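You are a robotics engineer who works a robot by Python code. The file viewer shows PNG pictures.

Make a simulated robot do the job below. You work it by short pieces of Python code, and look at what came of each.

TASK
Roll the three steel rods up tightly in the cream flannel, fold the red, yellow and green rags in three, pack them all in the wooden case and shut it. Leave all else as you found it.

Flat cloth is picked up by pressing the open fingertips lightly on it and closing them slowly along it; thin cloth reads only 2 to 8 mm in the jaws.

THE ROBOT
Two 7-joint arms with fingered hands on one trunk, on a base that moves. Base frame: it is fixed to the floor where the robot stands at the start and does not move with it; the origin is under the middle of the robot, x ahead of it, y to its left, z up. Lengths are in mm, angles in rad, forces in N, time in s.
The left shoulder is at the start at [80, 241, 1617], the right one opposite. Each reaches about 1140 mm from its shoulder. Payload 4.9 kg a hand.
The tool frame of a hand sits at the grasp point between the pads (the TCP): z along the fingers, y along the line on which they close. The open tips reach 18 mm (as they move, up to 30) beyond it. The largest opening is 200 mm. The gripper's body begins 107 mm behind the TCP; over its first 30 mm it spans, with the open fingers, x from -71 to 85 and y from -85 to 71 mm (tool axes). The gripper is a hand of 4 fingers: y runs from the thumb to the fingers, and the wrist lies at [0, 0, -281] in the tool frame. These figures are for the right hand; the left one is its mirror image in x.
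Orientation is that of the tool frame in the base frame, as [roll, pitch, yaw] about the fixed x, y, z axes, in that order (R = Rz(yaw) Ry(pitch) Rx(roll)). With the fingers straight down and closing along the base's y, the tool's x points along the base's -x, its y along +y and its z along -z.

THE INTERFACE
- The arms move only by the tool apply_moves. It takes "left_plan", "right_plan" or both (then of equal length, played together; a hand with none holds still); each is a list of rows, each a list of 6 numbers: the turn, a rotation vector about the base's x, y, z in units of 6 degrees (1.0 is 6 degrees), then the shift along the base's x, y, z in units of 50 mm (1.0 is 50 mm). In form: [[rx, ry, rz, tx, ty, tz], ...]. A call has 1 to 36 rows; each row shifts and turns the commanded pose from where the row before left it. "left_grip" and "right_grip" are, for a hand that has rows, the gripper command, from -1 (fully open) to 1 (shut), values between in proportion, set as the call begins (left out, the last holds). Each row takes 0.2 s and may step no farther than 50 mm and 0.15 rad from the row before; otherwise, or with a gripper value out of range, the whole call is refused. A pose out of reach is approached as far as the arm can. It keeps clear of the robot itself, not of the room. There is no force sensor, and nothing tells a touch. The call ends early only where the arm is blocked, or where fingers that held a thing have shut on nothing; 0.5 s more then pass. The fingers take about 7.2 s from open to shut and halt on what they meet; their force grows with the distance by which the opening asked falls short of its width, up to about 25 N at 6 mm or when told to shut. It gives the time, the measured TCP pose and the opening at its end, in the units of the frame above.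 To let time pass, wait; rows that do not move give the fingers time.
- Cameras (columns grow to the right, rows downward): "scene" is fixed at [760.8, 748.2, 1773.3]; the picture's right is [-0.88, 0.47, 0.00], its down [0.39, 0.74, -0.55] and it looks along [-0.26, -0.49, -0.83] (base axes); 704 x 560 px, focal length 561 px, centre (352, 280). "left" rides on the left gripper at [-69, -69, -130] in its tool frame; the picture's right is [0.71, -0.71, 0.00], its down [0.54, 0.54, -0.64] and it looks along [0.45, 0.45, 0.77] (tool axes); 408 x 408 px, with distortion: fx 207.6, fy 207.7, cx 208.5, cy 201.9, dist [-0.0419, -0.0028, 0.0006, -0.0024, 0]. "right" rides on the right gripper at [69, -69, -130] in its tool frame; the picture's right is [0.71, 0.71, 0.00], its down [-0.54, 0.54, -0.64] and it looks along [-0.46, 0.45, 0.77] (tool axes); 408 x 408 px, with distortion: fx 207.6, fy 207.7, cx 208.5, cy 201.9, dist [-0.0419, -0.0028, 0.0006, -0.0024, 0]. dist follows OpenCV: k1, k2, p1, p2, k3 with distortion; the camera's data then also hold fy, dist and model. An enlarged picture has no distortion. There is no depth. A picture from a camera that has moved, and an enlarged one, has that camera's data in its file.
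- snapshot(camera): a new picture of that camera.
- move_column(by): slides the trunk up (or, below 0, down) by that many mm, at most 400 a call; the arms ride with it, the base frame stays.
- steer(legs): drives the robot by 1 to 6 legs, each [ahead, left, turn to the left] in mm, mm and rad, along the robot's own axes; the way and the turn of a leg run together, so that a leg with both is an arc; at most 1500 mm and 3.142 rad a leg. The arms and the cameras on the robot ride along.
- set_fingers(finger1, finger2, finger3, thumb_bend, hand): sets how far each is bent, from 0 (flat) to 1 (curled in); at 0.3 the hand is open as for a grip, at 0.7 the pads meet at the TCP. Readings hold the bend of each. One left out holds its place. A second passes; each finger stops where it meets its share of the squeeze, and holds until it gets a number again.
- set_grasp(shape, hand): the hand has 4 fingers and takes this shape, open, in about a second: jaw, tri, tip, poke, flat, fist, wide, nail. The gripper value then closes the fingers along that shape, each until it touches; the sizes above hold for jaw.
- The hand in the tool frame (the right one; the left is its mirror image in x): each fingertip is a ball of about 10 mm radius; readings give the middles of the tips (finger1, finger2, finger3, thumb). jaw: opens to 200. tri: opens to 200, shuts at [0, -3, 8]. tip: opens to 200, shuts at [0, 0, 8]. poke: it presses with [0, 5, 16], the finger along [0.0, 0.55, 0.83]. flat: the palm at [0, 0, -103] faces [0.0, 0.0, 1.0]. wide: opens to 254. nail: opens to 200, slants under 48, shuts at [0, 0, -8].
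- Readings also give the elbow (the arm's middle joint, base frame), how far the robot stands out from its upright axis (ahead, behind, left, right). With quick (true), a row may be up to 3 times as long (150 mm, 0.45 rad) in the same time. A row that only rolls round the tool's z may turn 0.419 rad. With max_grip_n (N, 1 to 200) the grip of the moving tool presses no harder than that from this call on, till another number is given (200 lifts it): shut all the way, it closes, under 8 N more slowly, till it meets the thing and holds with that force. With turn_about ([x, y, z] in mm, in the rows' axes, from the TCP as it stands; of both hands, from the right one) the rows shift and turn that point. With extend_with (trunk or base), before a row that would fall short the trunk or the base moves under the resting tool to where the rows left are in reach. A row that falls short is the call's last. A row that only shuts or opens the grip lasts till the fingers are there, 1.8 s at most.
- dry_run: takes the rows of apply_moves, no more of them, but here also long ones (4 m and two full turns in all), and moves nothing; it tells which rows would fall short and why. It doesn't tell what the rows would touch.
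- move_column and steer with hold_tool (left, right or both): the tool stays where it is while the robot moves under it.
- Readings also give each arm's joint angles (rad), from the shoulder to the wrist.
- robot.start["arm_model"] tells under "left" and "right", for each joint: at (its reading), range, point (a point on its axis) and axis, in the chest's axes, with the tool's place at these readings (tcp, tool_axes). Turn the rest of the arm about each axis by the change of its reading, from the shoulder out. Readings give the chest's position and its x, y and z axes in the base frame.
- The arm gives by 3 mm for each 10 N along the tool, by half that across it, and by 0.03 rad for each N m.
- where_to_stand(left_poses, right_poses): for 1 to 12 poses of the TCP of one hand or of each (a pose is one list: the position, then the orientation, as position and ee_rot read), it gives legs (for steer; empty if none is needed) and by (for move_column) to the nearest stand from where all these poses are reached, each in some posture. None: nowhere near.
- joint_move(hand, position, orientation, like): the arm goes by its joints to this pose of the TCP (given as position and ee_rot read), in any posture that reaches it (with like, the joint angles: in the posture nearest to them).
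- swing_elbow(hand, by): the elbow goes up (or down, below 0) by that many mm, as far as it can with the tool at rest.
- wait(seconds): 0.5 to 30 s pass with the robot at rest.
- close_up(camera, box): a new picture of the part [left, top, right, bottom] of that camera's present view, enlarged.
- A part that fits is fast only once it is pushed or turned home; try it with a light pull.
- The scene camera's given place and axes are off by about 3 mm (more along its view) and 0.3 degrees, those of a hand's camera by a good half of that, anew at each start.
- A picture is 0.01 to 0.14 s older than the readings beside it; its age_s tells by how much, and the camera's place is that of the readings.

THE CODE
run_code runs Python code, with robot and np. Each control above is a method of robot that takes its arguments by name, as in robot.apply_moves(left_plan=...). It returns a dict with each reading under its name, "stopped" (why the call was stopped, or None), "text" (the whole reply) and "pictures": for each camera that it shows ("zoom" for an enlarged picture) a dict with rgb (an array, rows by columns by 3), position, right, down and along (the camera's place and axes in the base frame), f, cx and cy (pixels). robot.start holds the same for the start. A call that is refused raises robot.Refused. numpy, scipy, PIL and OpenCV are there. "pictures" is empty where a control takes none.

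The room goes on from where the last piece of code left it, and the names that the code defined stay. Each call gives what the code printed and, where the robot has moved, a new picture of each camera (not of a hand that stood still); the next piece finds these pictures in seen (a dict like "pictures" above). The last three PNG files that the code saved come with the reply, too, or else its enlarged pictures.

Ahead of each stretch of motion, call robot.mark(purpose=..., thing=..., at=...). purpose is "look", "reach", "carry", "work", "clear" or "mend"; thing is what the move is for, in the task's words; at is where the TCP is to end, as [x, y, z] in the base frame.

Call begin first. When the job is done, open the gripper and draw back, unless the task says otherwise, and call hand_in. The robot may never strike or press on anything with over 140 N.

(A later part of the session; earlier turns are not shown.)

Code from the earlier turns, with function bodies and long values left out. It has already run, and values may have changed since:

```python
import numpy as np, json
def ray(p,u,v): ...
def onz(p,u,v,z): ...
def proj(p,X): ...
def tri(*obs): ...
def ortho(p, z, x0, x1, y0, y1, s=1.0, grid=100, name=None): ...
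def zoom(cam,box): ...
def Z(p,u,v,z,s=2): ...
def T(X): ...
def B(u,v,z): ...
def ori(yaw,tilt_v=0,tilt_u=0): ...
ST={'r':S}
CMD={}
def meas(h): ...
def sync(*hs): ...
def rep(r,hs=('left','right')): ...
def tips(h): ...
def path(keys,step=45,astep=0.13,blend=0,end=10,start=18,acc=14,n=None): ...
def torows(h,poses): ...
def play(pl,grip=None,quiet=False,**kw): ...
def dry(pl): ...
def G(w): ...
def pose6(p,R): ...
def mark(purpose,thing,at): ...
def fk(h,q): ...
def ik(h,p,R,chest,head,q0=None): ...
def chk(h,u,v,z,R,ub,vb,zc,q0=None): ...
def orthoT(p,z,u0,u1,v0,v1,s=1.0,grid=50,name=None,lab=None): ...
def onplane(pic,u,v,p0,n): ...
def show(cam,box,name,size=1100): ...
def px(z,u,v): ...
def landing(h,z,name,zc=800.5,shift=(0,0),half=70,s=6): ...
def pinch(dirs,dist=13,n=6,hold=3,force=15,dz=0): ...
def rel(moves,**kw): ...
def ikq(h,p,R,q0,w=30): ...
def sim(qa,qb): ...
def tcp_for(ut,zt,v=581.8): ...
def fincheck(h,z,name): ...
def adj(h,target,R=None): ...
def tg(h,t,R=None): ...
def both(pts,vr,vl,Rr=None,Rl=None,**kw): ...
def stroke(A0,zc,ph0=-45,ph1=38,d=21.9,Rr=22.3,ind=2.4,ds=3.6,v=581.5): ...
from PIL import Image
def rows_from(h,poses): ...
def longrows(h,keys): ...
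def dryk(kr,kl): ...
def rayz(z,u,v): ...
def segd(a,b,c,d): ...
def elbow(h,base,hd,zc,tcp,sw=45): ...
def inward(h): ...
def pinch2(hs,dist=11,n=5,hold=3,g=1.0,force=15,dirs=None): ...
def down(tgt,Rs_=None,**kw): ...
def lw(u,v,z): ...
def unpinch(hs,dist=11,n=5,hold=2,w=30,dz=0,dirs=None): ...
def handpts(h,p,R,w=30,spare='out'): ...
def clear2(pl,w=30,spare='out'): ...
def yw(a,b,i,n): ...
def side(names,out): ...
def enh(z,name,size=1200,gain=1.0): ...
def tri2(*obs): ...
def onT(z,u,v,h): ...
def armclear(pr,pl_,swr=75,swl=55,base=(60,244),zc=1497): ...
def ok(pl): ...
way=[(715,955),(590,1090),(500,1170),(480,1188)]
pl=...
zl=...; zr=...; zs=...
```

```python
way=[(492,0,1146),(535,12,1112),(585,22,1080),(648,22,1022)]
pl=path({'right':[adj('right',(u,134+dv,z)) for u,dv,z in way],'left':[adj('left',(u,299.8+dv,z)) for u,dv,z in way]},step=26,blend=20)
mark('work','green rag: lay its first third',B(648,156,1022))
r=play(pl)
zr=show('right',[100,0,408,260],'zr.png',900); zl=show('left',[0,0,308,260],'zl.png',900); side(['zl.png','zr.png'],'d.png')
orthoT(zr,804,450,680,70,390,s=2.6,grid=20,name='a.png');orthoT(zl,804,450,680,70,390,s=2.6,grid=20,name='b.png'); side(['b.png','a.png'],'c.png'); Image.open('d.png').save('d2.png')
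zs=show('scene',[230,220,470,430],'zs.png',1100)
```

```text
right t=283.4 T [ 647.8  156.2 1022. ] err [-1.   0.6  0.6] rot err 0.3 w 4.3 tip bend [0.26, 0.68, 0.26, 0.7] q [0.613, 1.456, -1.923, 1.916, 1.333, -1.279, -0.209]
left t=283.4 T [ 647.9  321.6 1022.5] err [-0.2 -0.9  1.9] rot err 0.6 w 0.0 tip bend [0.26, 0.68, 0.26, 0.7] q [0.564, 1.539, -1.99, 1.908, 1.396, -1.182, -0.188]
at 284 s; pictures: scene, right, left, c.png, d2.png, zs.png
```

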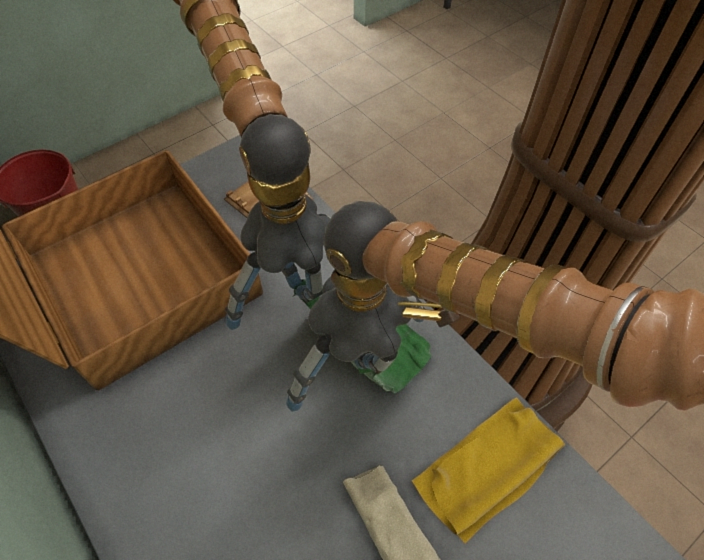

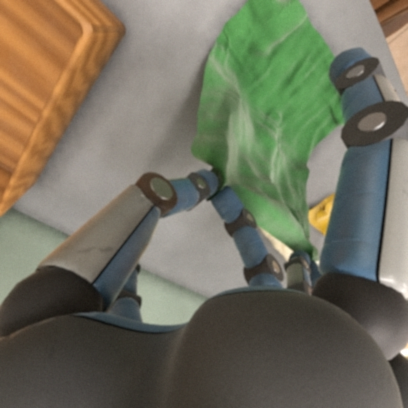

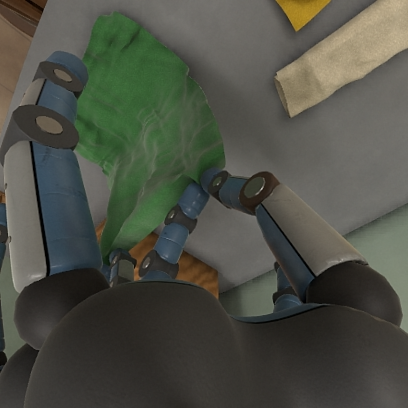

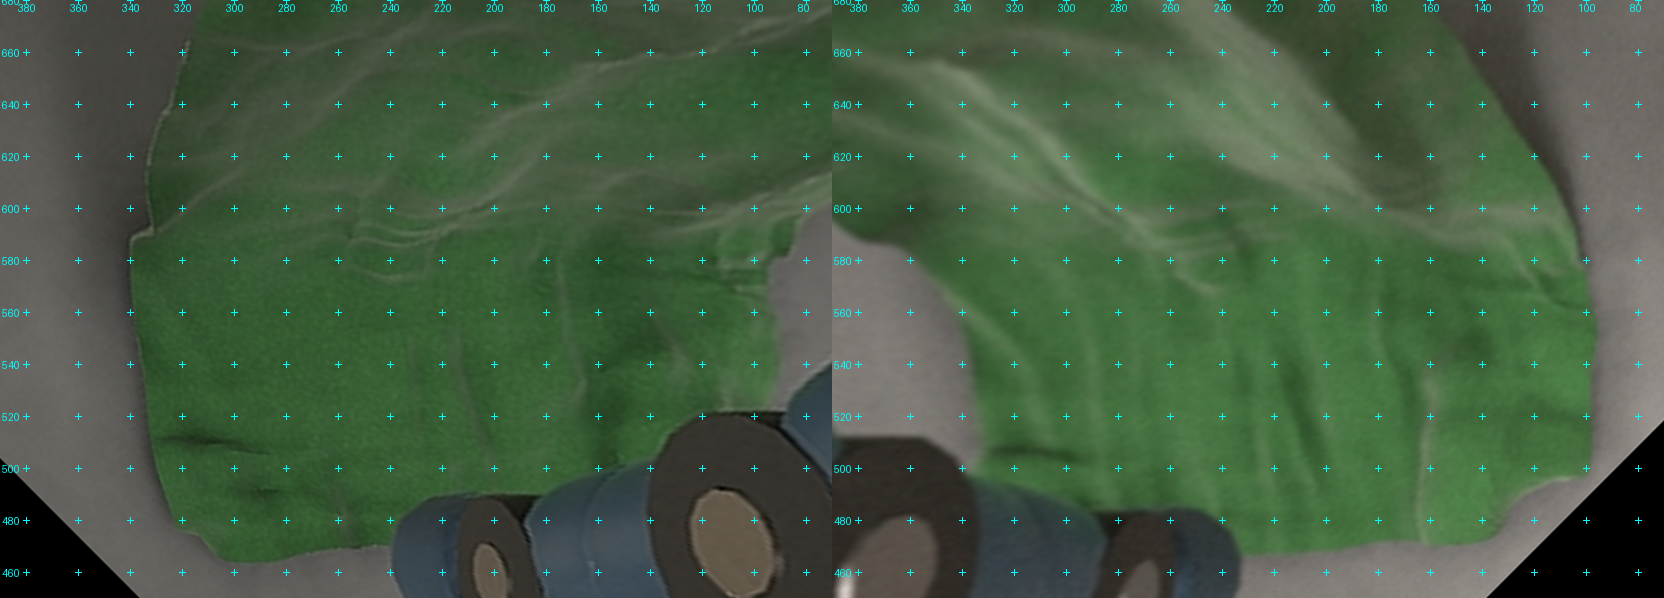

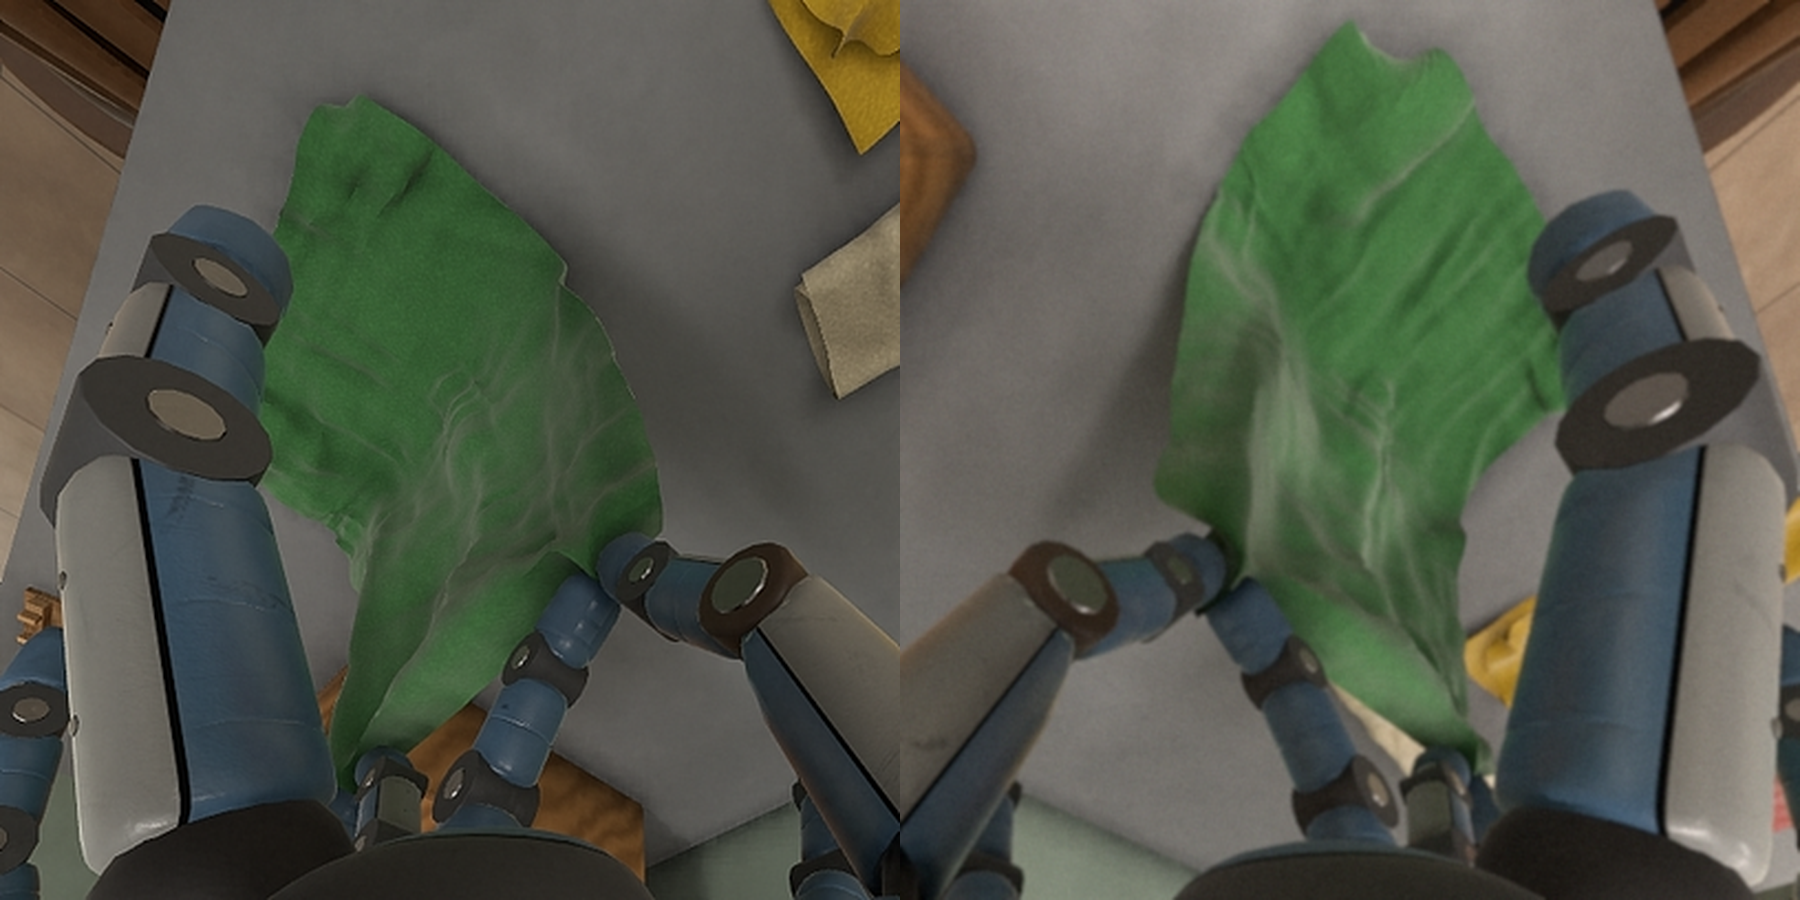

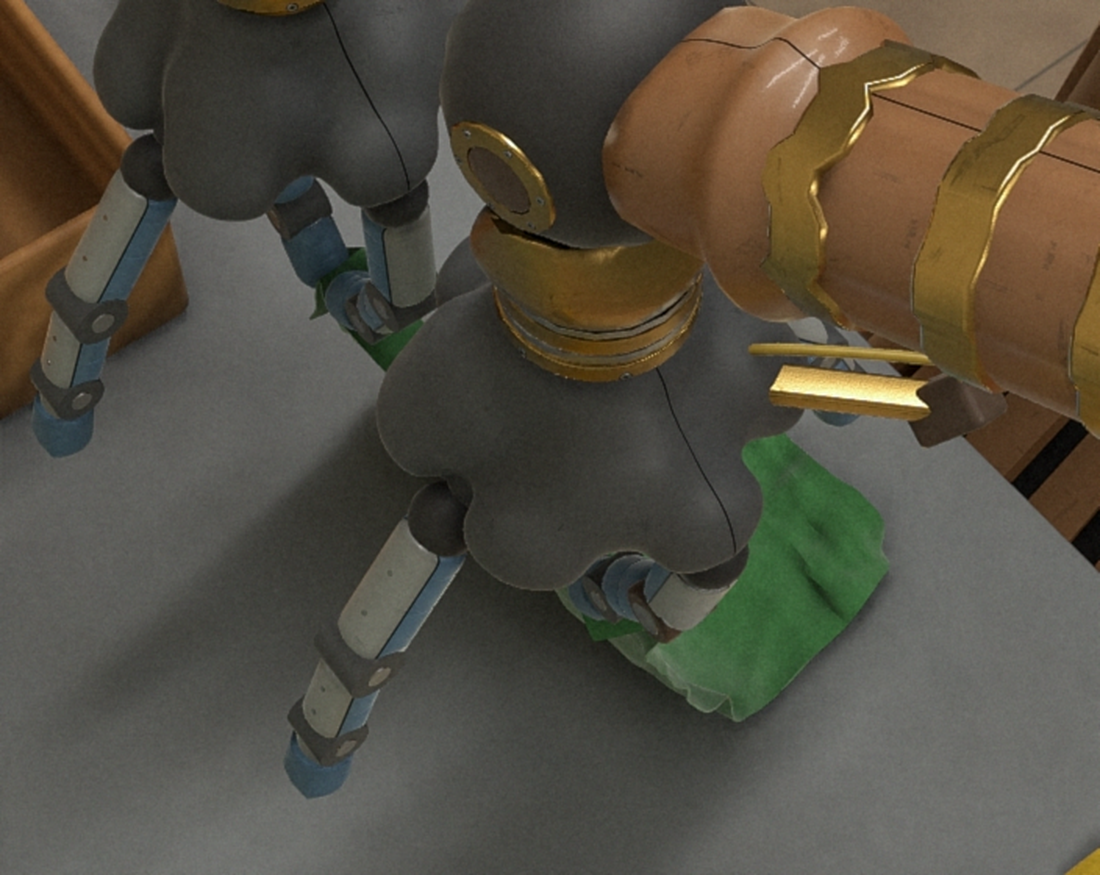

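```python
way=[(605,8,1032),(568,2,1030),(510,1,974),(445,1,907)]
pl=path({'right':[adj('right',(u,134+dv,z)) for u,dv,z in way],'left':[adj('left',(u,299.8+dv,z)) for u,dv,z in way]},step=28,blend=12,end=8)
if ok(pl):
    mark('work','green rag: lay the middle third',B(445,135,907))
    r=play(pl)
    zs=show('scene',[270,250,470,420],'zs.png',1100)
    orthoT(zs,806,420,660,60,380,s=3,grid=20,name='os.png')
    zr=show('right',[100,60,340,300],'zr.png',800); zl=show('left',[60,60,300,300],'zl.png',800); side(['zl.png','zr.png'],'d.png'); Image.open('zs.png').save('zs2.png');Image.open('os.png').save('os2.png')
```

```text
right t=286.3 T [445.3 134.8 908.3] err [-0.7  0.4  1.9] rot err 0.3 w 4.3 tip bend [0.26, 0.68, 0.26, 0.7] q [0.724, 1.269, -2.265, 2.234, 0.871, -1.264, 0.164]
left t=286.3 T [445.  300.  907.6] err [-0.2 -1.7  2.5] rot err 0.5 w 0.0 tip bend [0.26, 0.68, 0.26, 0.7] q [0.524, 1.33, -2.264, 2.185, 0.93, -1.183, 0.304]
at 286 s; pictures: scene, right, left, d.png, zs2.png, os2.png
```

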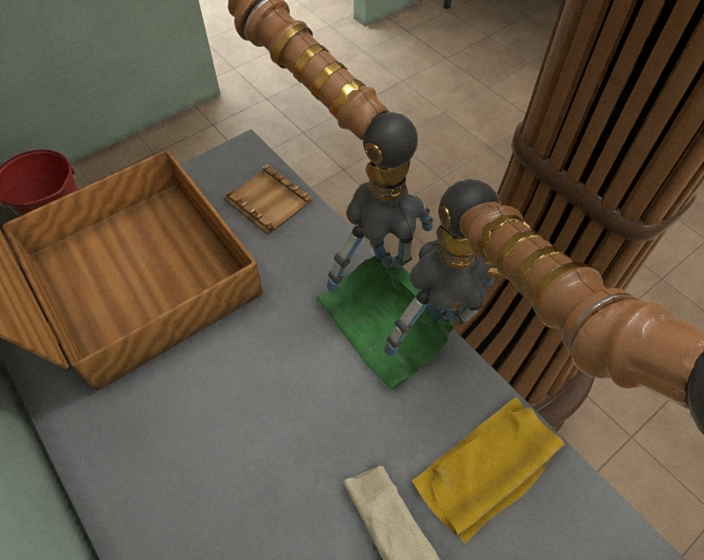

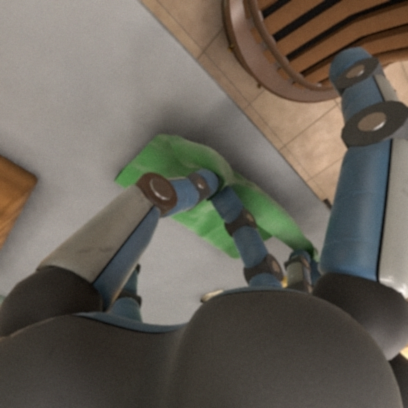

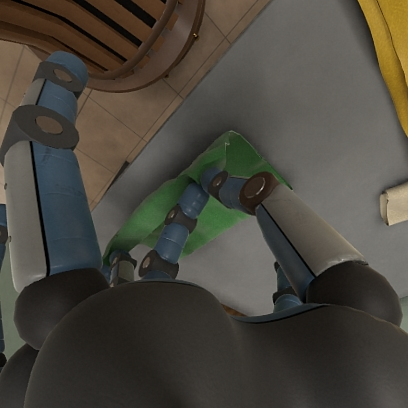

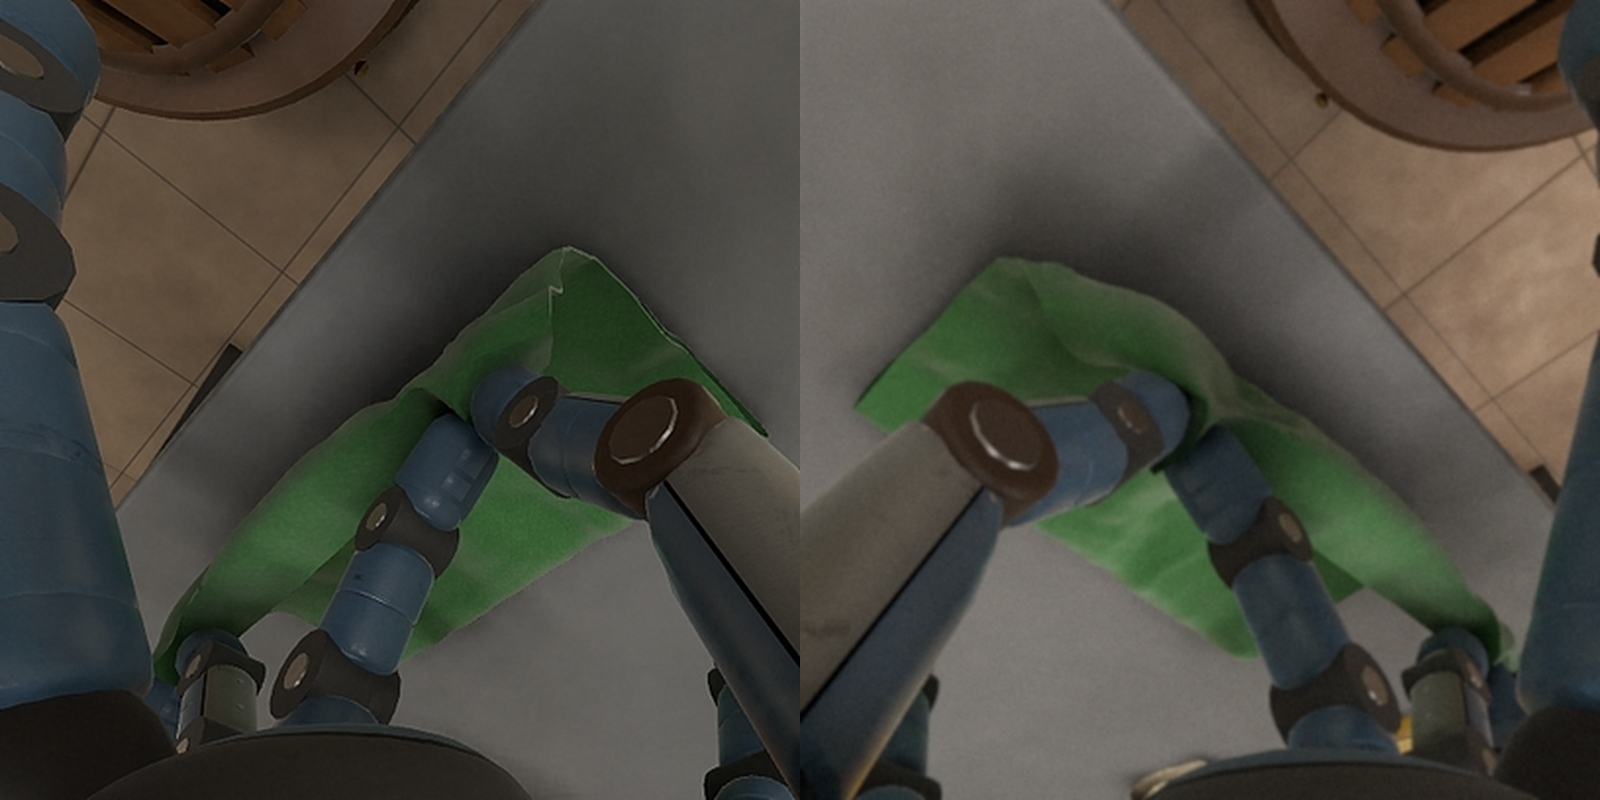

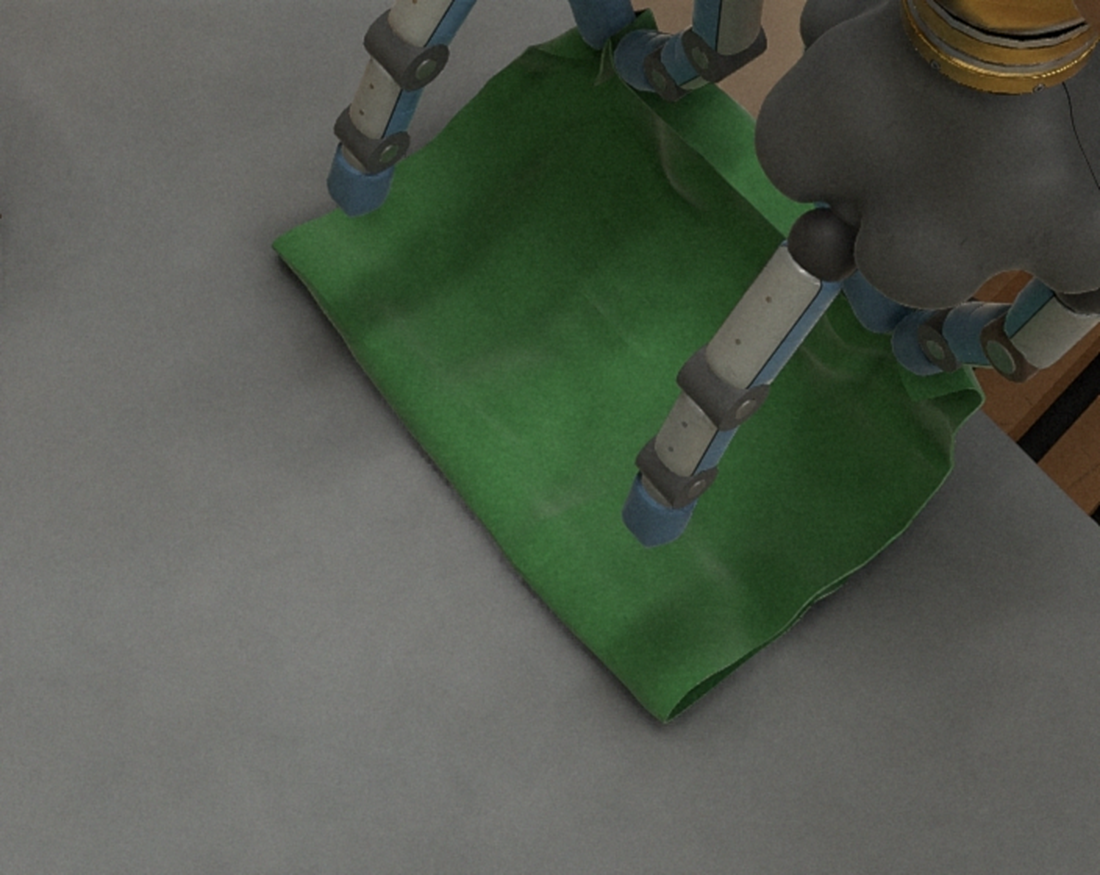

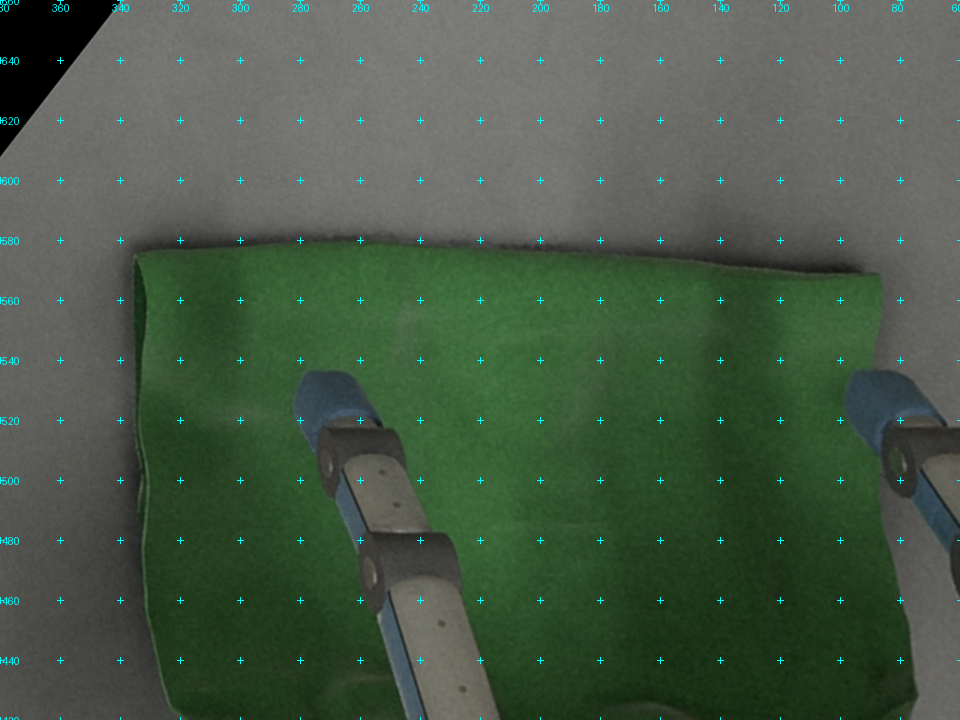

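```python
way=[(500,872),(545,854),(567,849),(561,828)]
pl=path({'right':[adj('right',(u-2,133,z)) for u,z in way],'left':[adj('left',(u+2,298,z)) for u,z in way]},step=22,blend=5,end=6)
mark('work','green rag: lay the last third on top',B(559,133,828))
r=play(pl)
zr=show('right',[100,0,408,300],'zr.png',800); zl=show('left',[0,0,308,300],'zl.png',800); side(['zl.png','zr.png'],'d.png')
orthoT(zr,808,430,620,60,370,s=2.6,grid=20,name='a.png');orthoT(zl,808,430,620,60,370,s=2.6,grid=20,name='b.png'); side(['b.png','a.png'],'c.png'); Image.open('d.png').save('d2.png')
zs=show('scene',[270,250,470,420],'zs.png',1100)
```

```text
right t=288.4 T [558.6 133.2 828. ] err [-1.1  0.6  1.9] rot err 0.3 w 4.3 tip bend [0.26, 0.68, 0.26, 0.7] q [0.644, 1.22, -2.229, 1.848, 0.986, -1.091, -0.098]
left t=288.4 T [562.1 298.2 827.7] err [-1.1 -1.5  2.2] rot err 0.5 w 0.0 tip bend [0.26, 0.68, 0.26, 0.7] q [0.459, 1.281, -2.253, 1.792, 1.065, -1.009, 0.012]
at 288 s; pictures: scene, right, left, c.png, d2.png, zs.png
```

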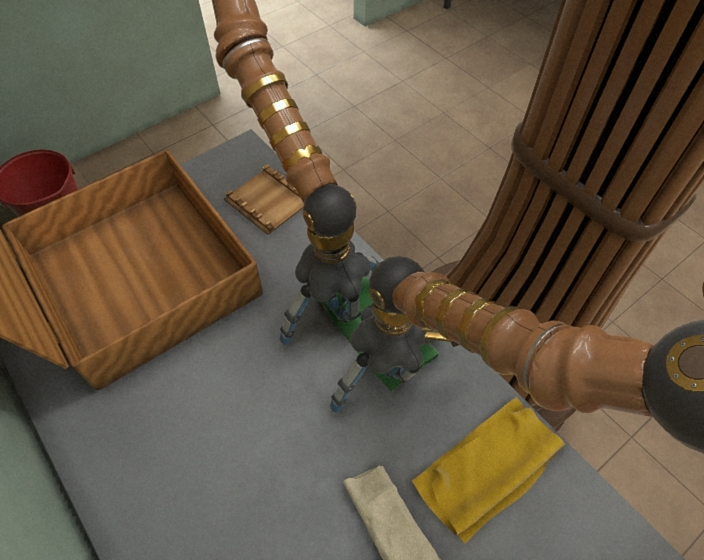

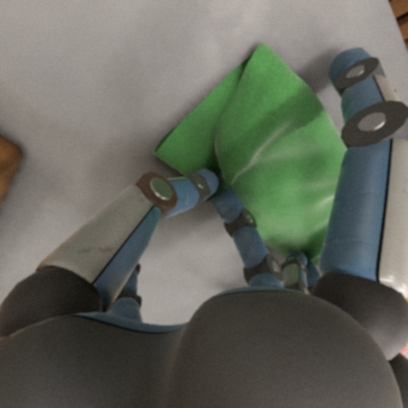

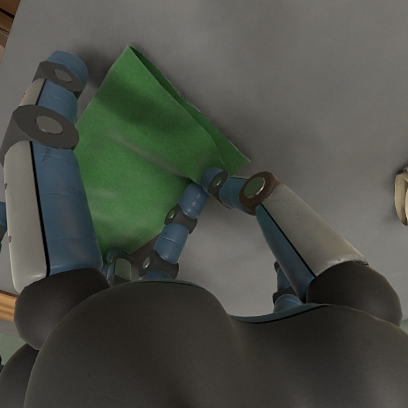

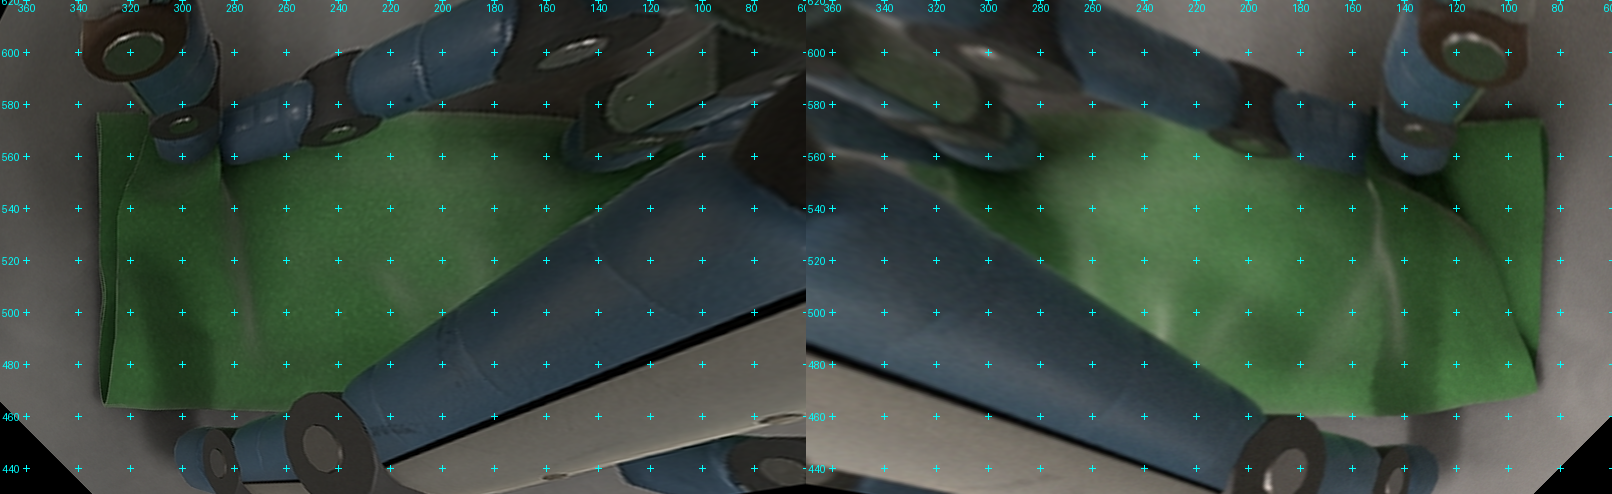

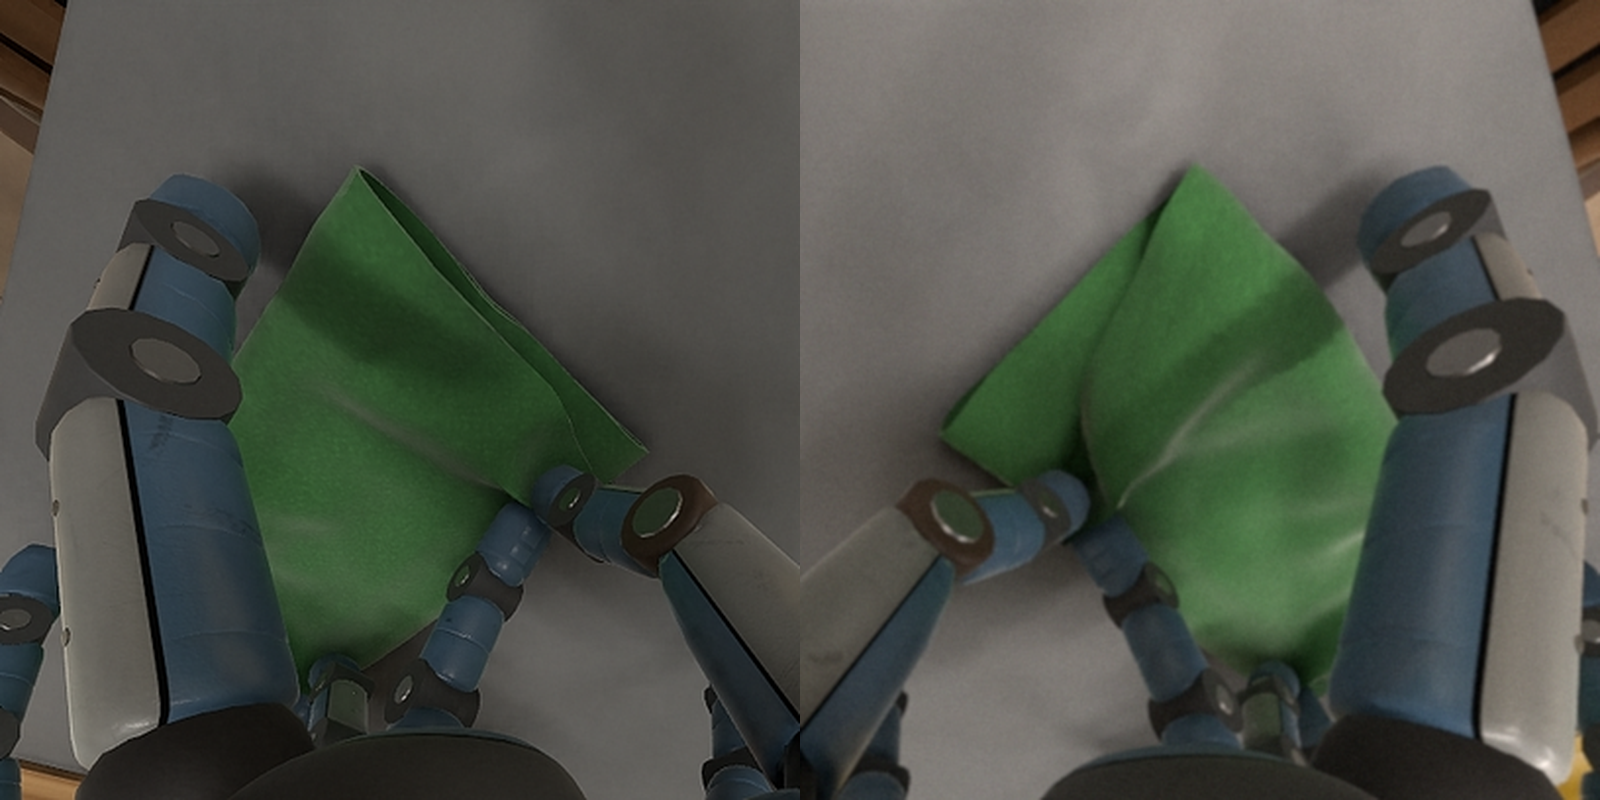

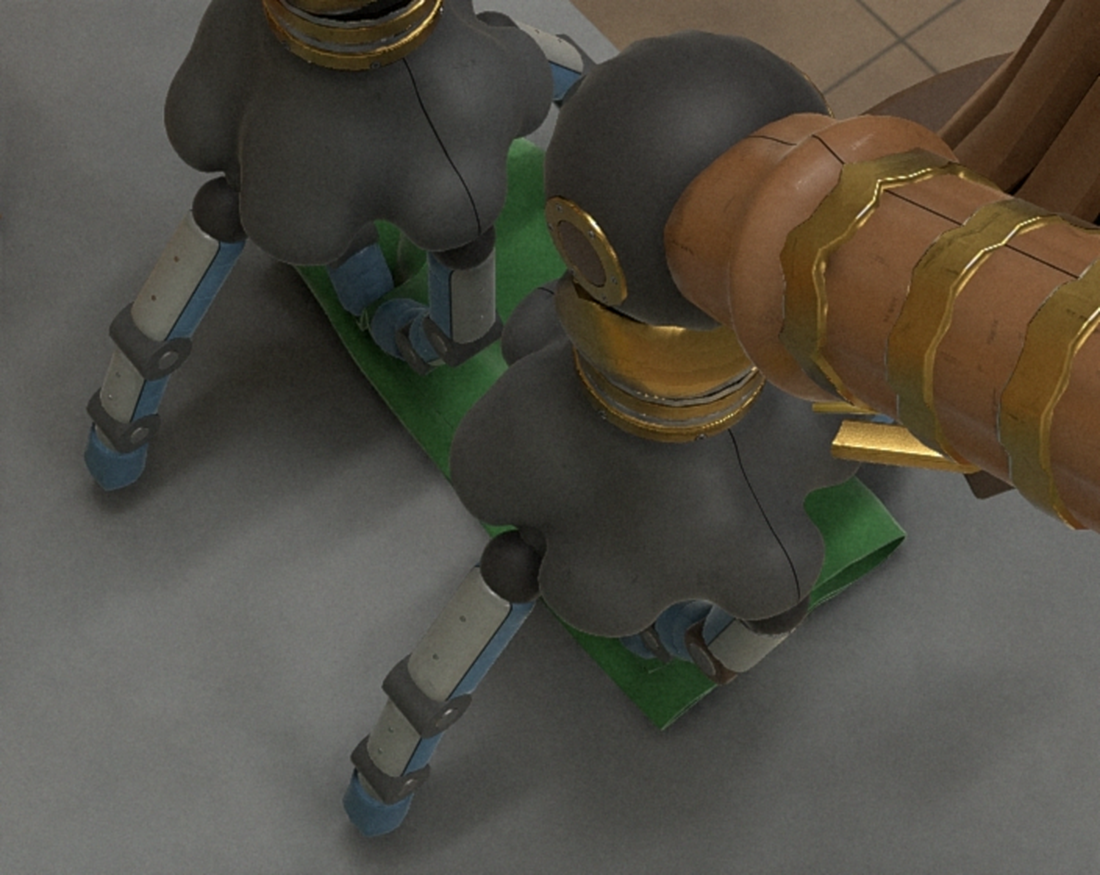

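```python
mark('clear','green rag: let go',B(561,118,885))
r=down({'right':(561,133,821.5),'left':(564,298.2,821.5)},n=2)
pr,Rr=CMD['right'];pl0,Rl=CMD['left']
F=(.15,.3,.45,.6,.75,.9,1,1,1)
r=play({'right':[(pr+B(0,-16*f,0),Rr) for f in F],'left':[(pl0+B(0,10*f,0),Rl) for f in F]},grip={'right':G(38),'left':G(30)})
r=play(rel({'right':[(0,0,62)],'left':[(0,0,62)]}))
zr=show('right',[100,0,408,300],'zr.png',800); zl=show('left',[0,0,308,300],'zl.png',800); side(['zl.png','zr.png'],'d.png')
orthoT(zr,808,430,620,60,370,s=2.6,grid=20,name='a.png');orthoT(zl,808,430,620,60,370,s=2.6,grid=20,name='b.png'); side(['b.png','a.png'],'c.png'); Image.open('d.png').save('d2.png')
```

```text
right t=289.1 T [561.2 133.1 821.3] err [-0.9  0.7  1.7] rot err 0.3 w 4.3 tip bend [0.26, 0.68, 0.26, 0.7] q [0.641, 1.211, -2.231, 1.827, 0.986, -1.082, -0.108]
left t=289.1 T [564.6 298.1 822. ] err [-0.5 -1.6  2.7] rot err 0.6 w 0.0 tip bend [0.26, 0.68, 0.26, 0.7] q [0.456, 1.272, -2.255, 1.775, 1.065, -1.002, 0.002]
right t=291.4 T [561.5 116.  820.6] err [-0.6 -0.4  1. ] rot err 0.1 w 33.1 tip bend [0.18, 0.67, 0.19, 0.63] q [0.672, 1.222, -2.246, 1.838, 0.983, -1.073, -0.126]
left t=291.4 T [565.2 308.7 821.4] err [ 0.1 -0.9  2.1] rot err 0.4 w 31.8 tip bend [0.0, 0.64, 0.0, 0.64] q [0.475, 1.278, -2.264, 1.782, 1.061, -0.997, -0.007]
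right t=292.8 T [561.9 115.3 882.3] err [-0.2 -1.1  0.7] rot err 0.1 w 36.4 tip bend [0.0, 0.62, 0.0, 0.63] q [0.693, 1.311, -2.192, 1.962, 1.044, -1.133, -0.098]
left t=292.8 T [564.3 308.6 882.7] err [-0.8 -1.1  1.4] rot err 0.4 w 30.6 tip bend [0.0, 0.64, 0.0, 0.64] q [0.501, 1.37, -2.213, 1.906, 1.117, -1.054, 0.021]
at 293 s; pictures: scene, right, left, b.png, c.png, d2.png
```

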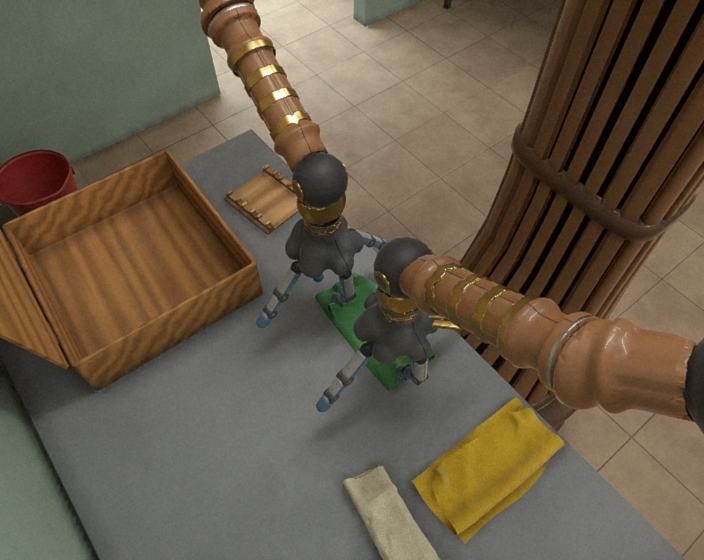

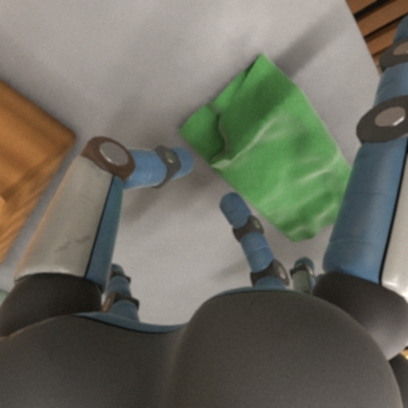

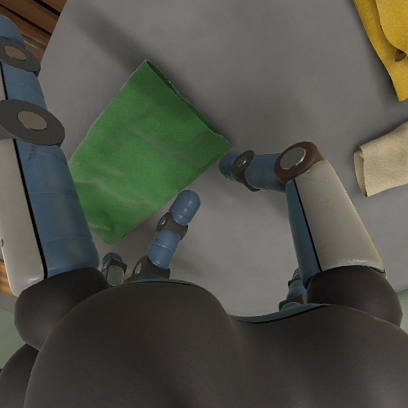

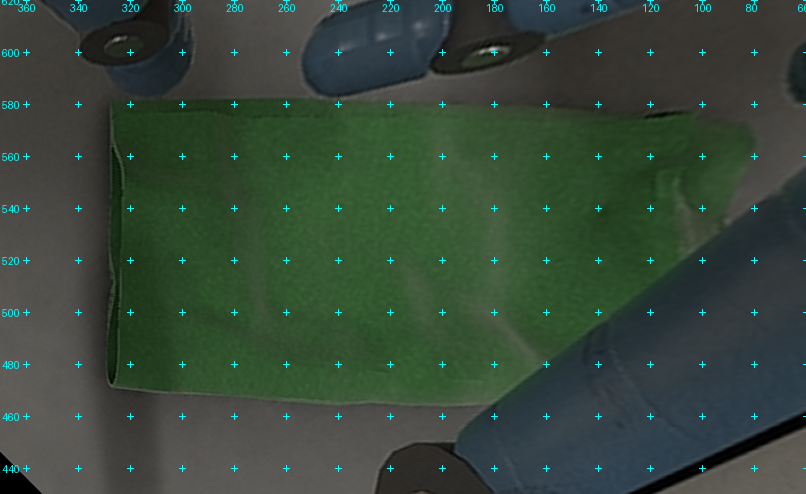

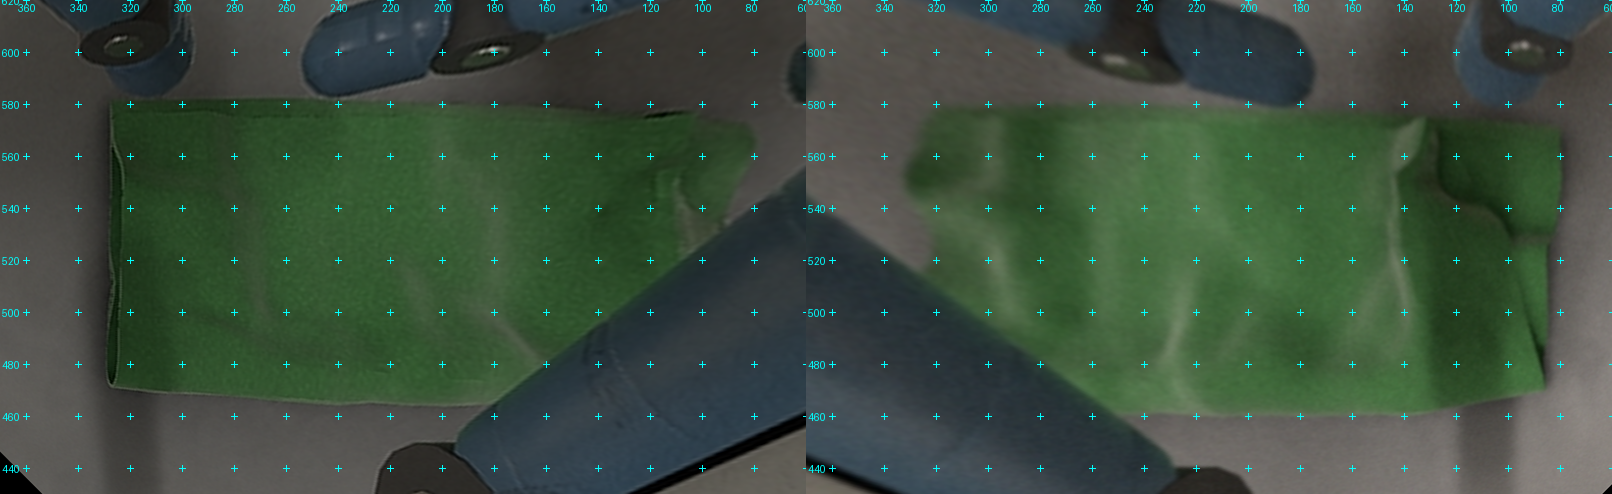

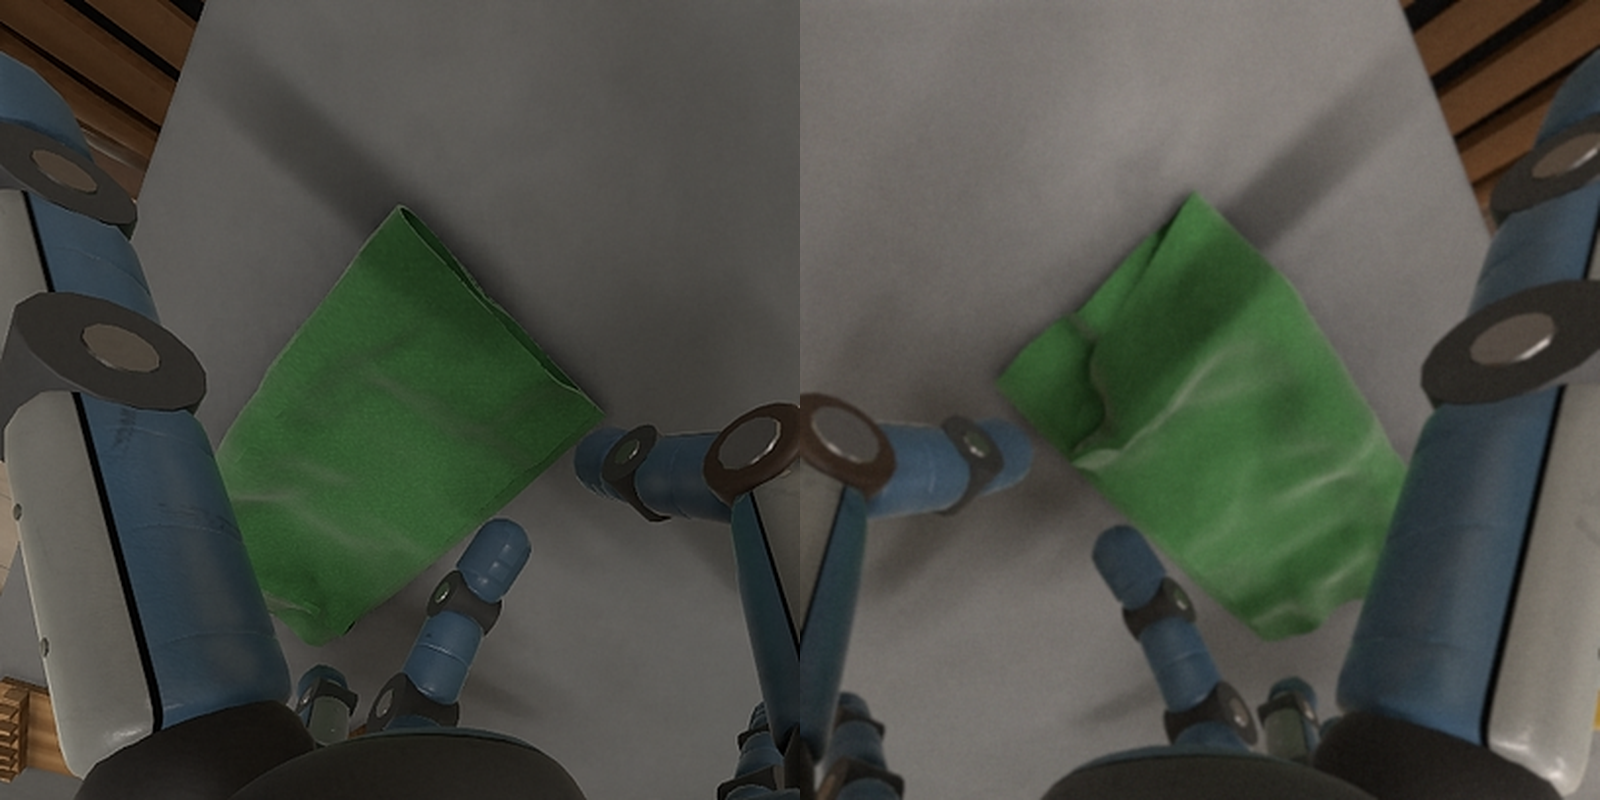

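```python
a=show('right',[340,200,408,408],'a.png',900); b=show('left',[280,0,408,160],'b.png',900); side(['a.png','b.png'],'c.png')
st=robot.start['pictures']
Image.fromarray(np.hstack([st['left']['rgb'],st['right']['rgb']])).resize((1500,750)).save('st.png')
print(T(st['left']['position']),T(st['left']['along']),T(st['right']['position']),T(st['right']['along']))
print(ST['r']['stands out'],T(ST['r']['left_elbow']))
```

```text
[ 541.   251.5 1153.5] [-0.4  0.5 -0.8] [ 516.3 -648.7 1174.7] [ 0.5  0.4 -0.8]
[670.0, 300.0, 500.0, 570.0] [ 530.1  662.6 1383. ]
at 293 s; pictures: b.png, c.png, st.png
```

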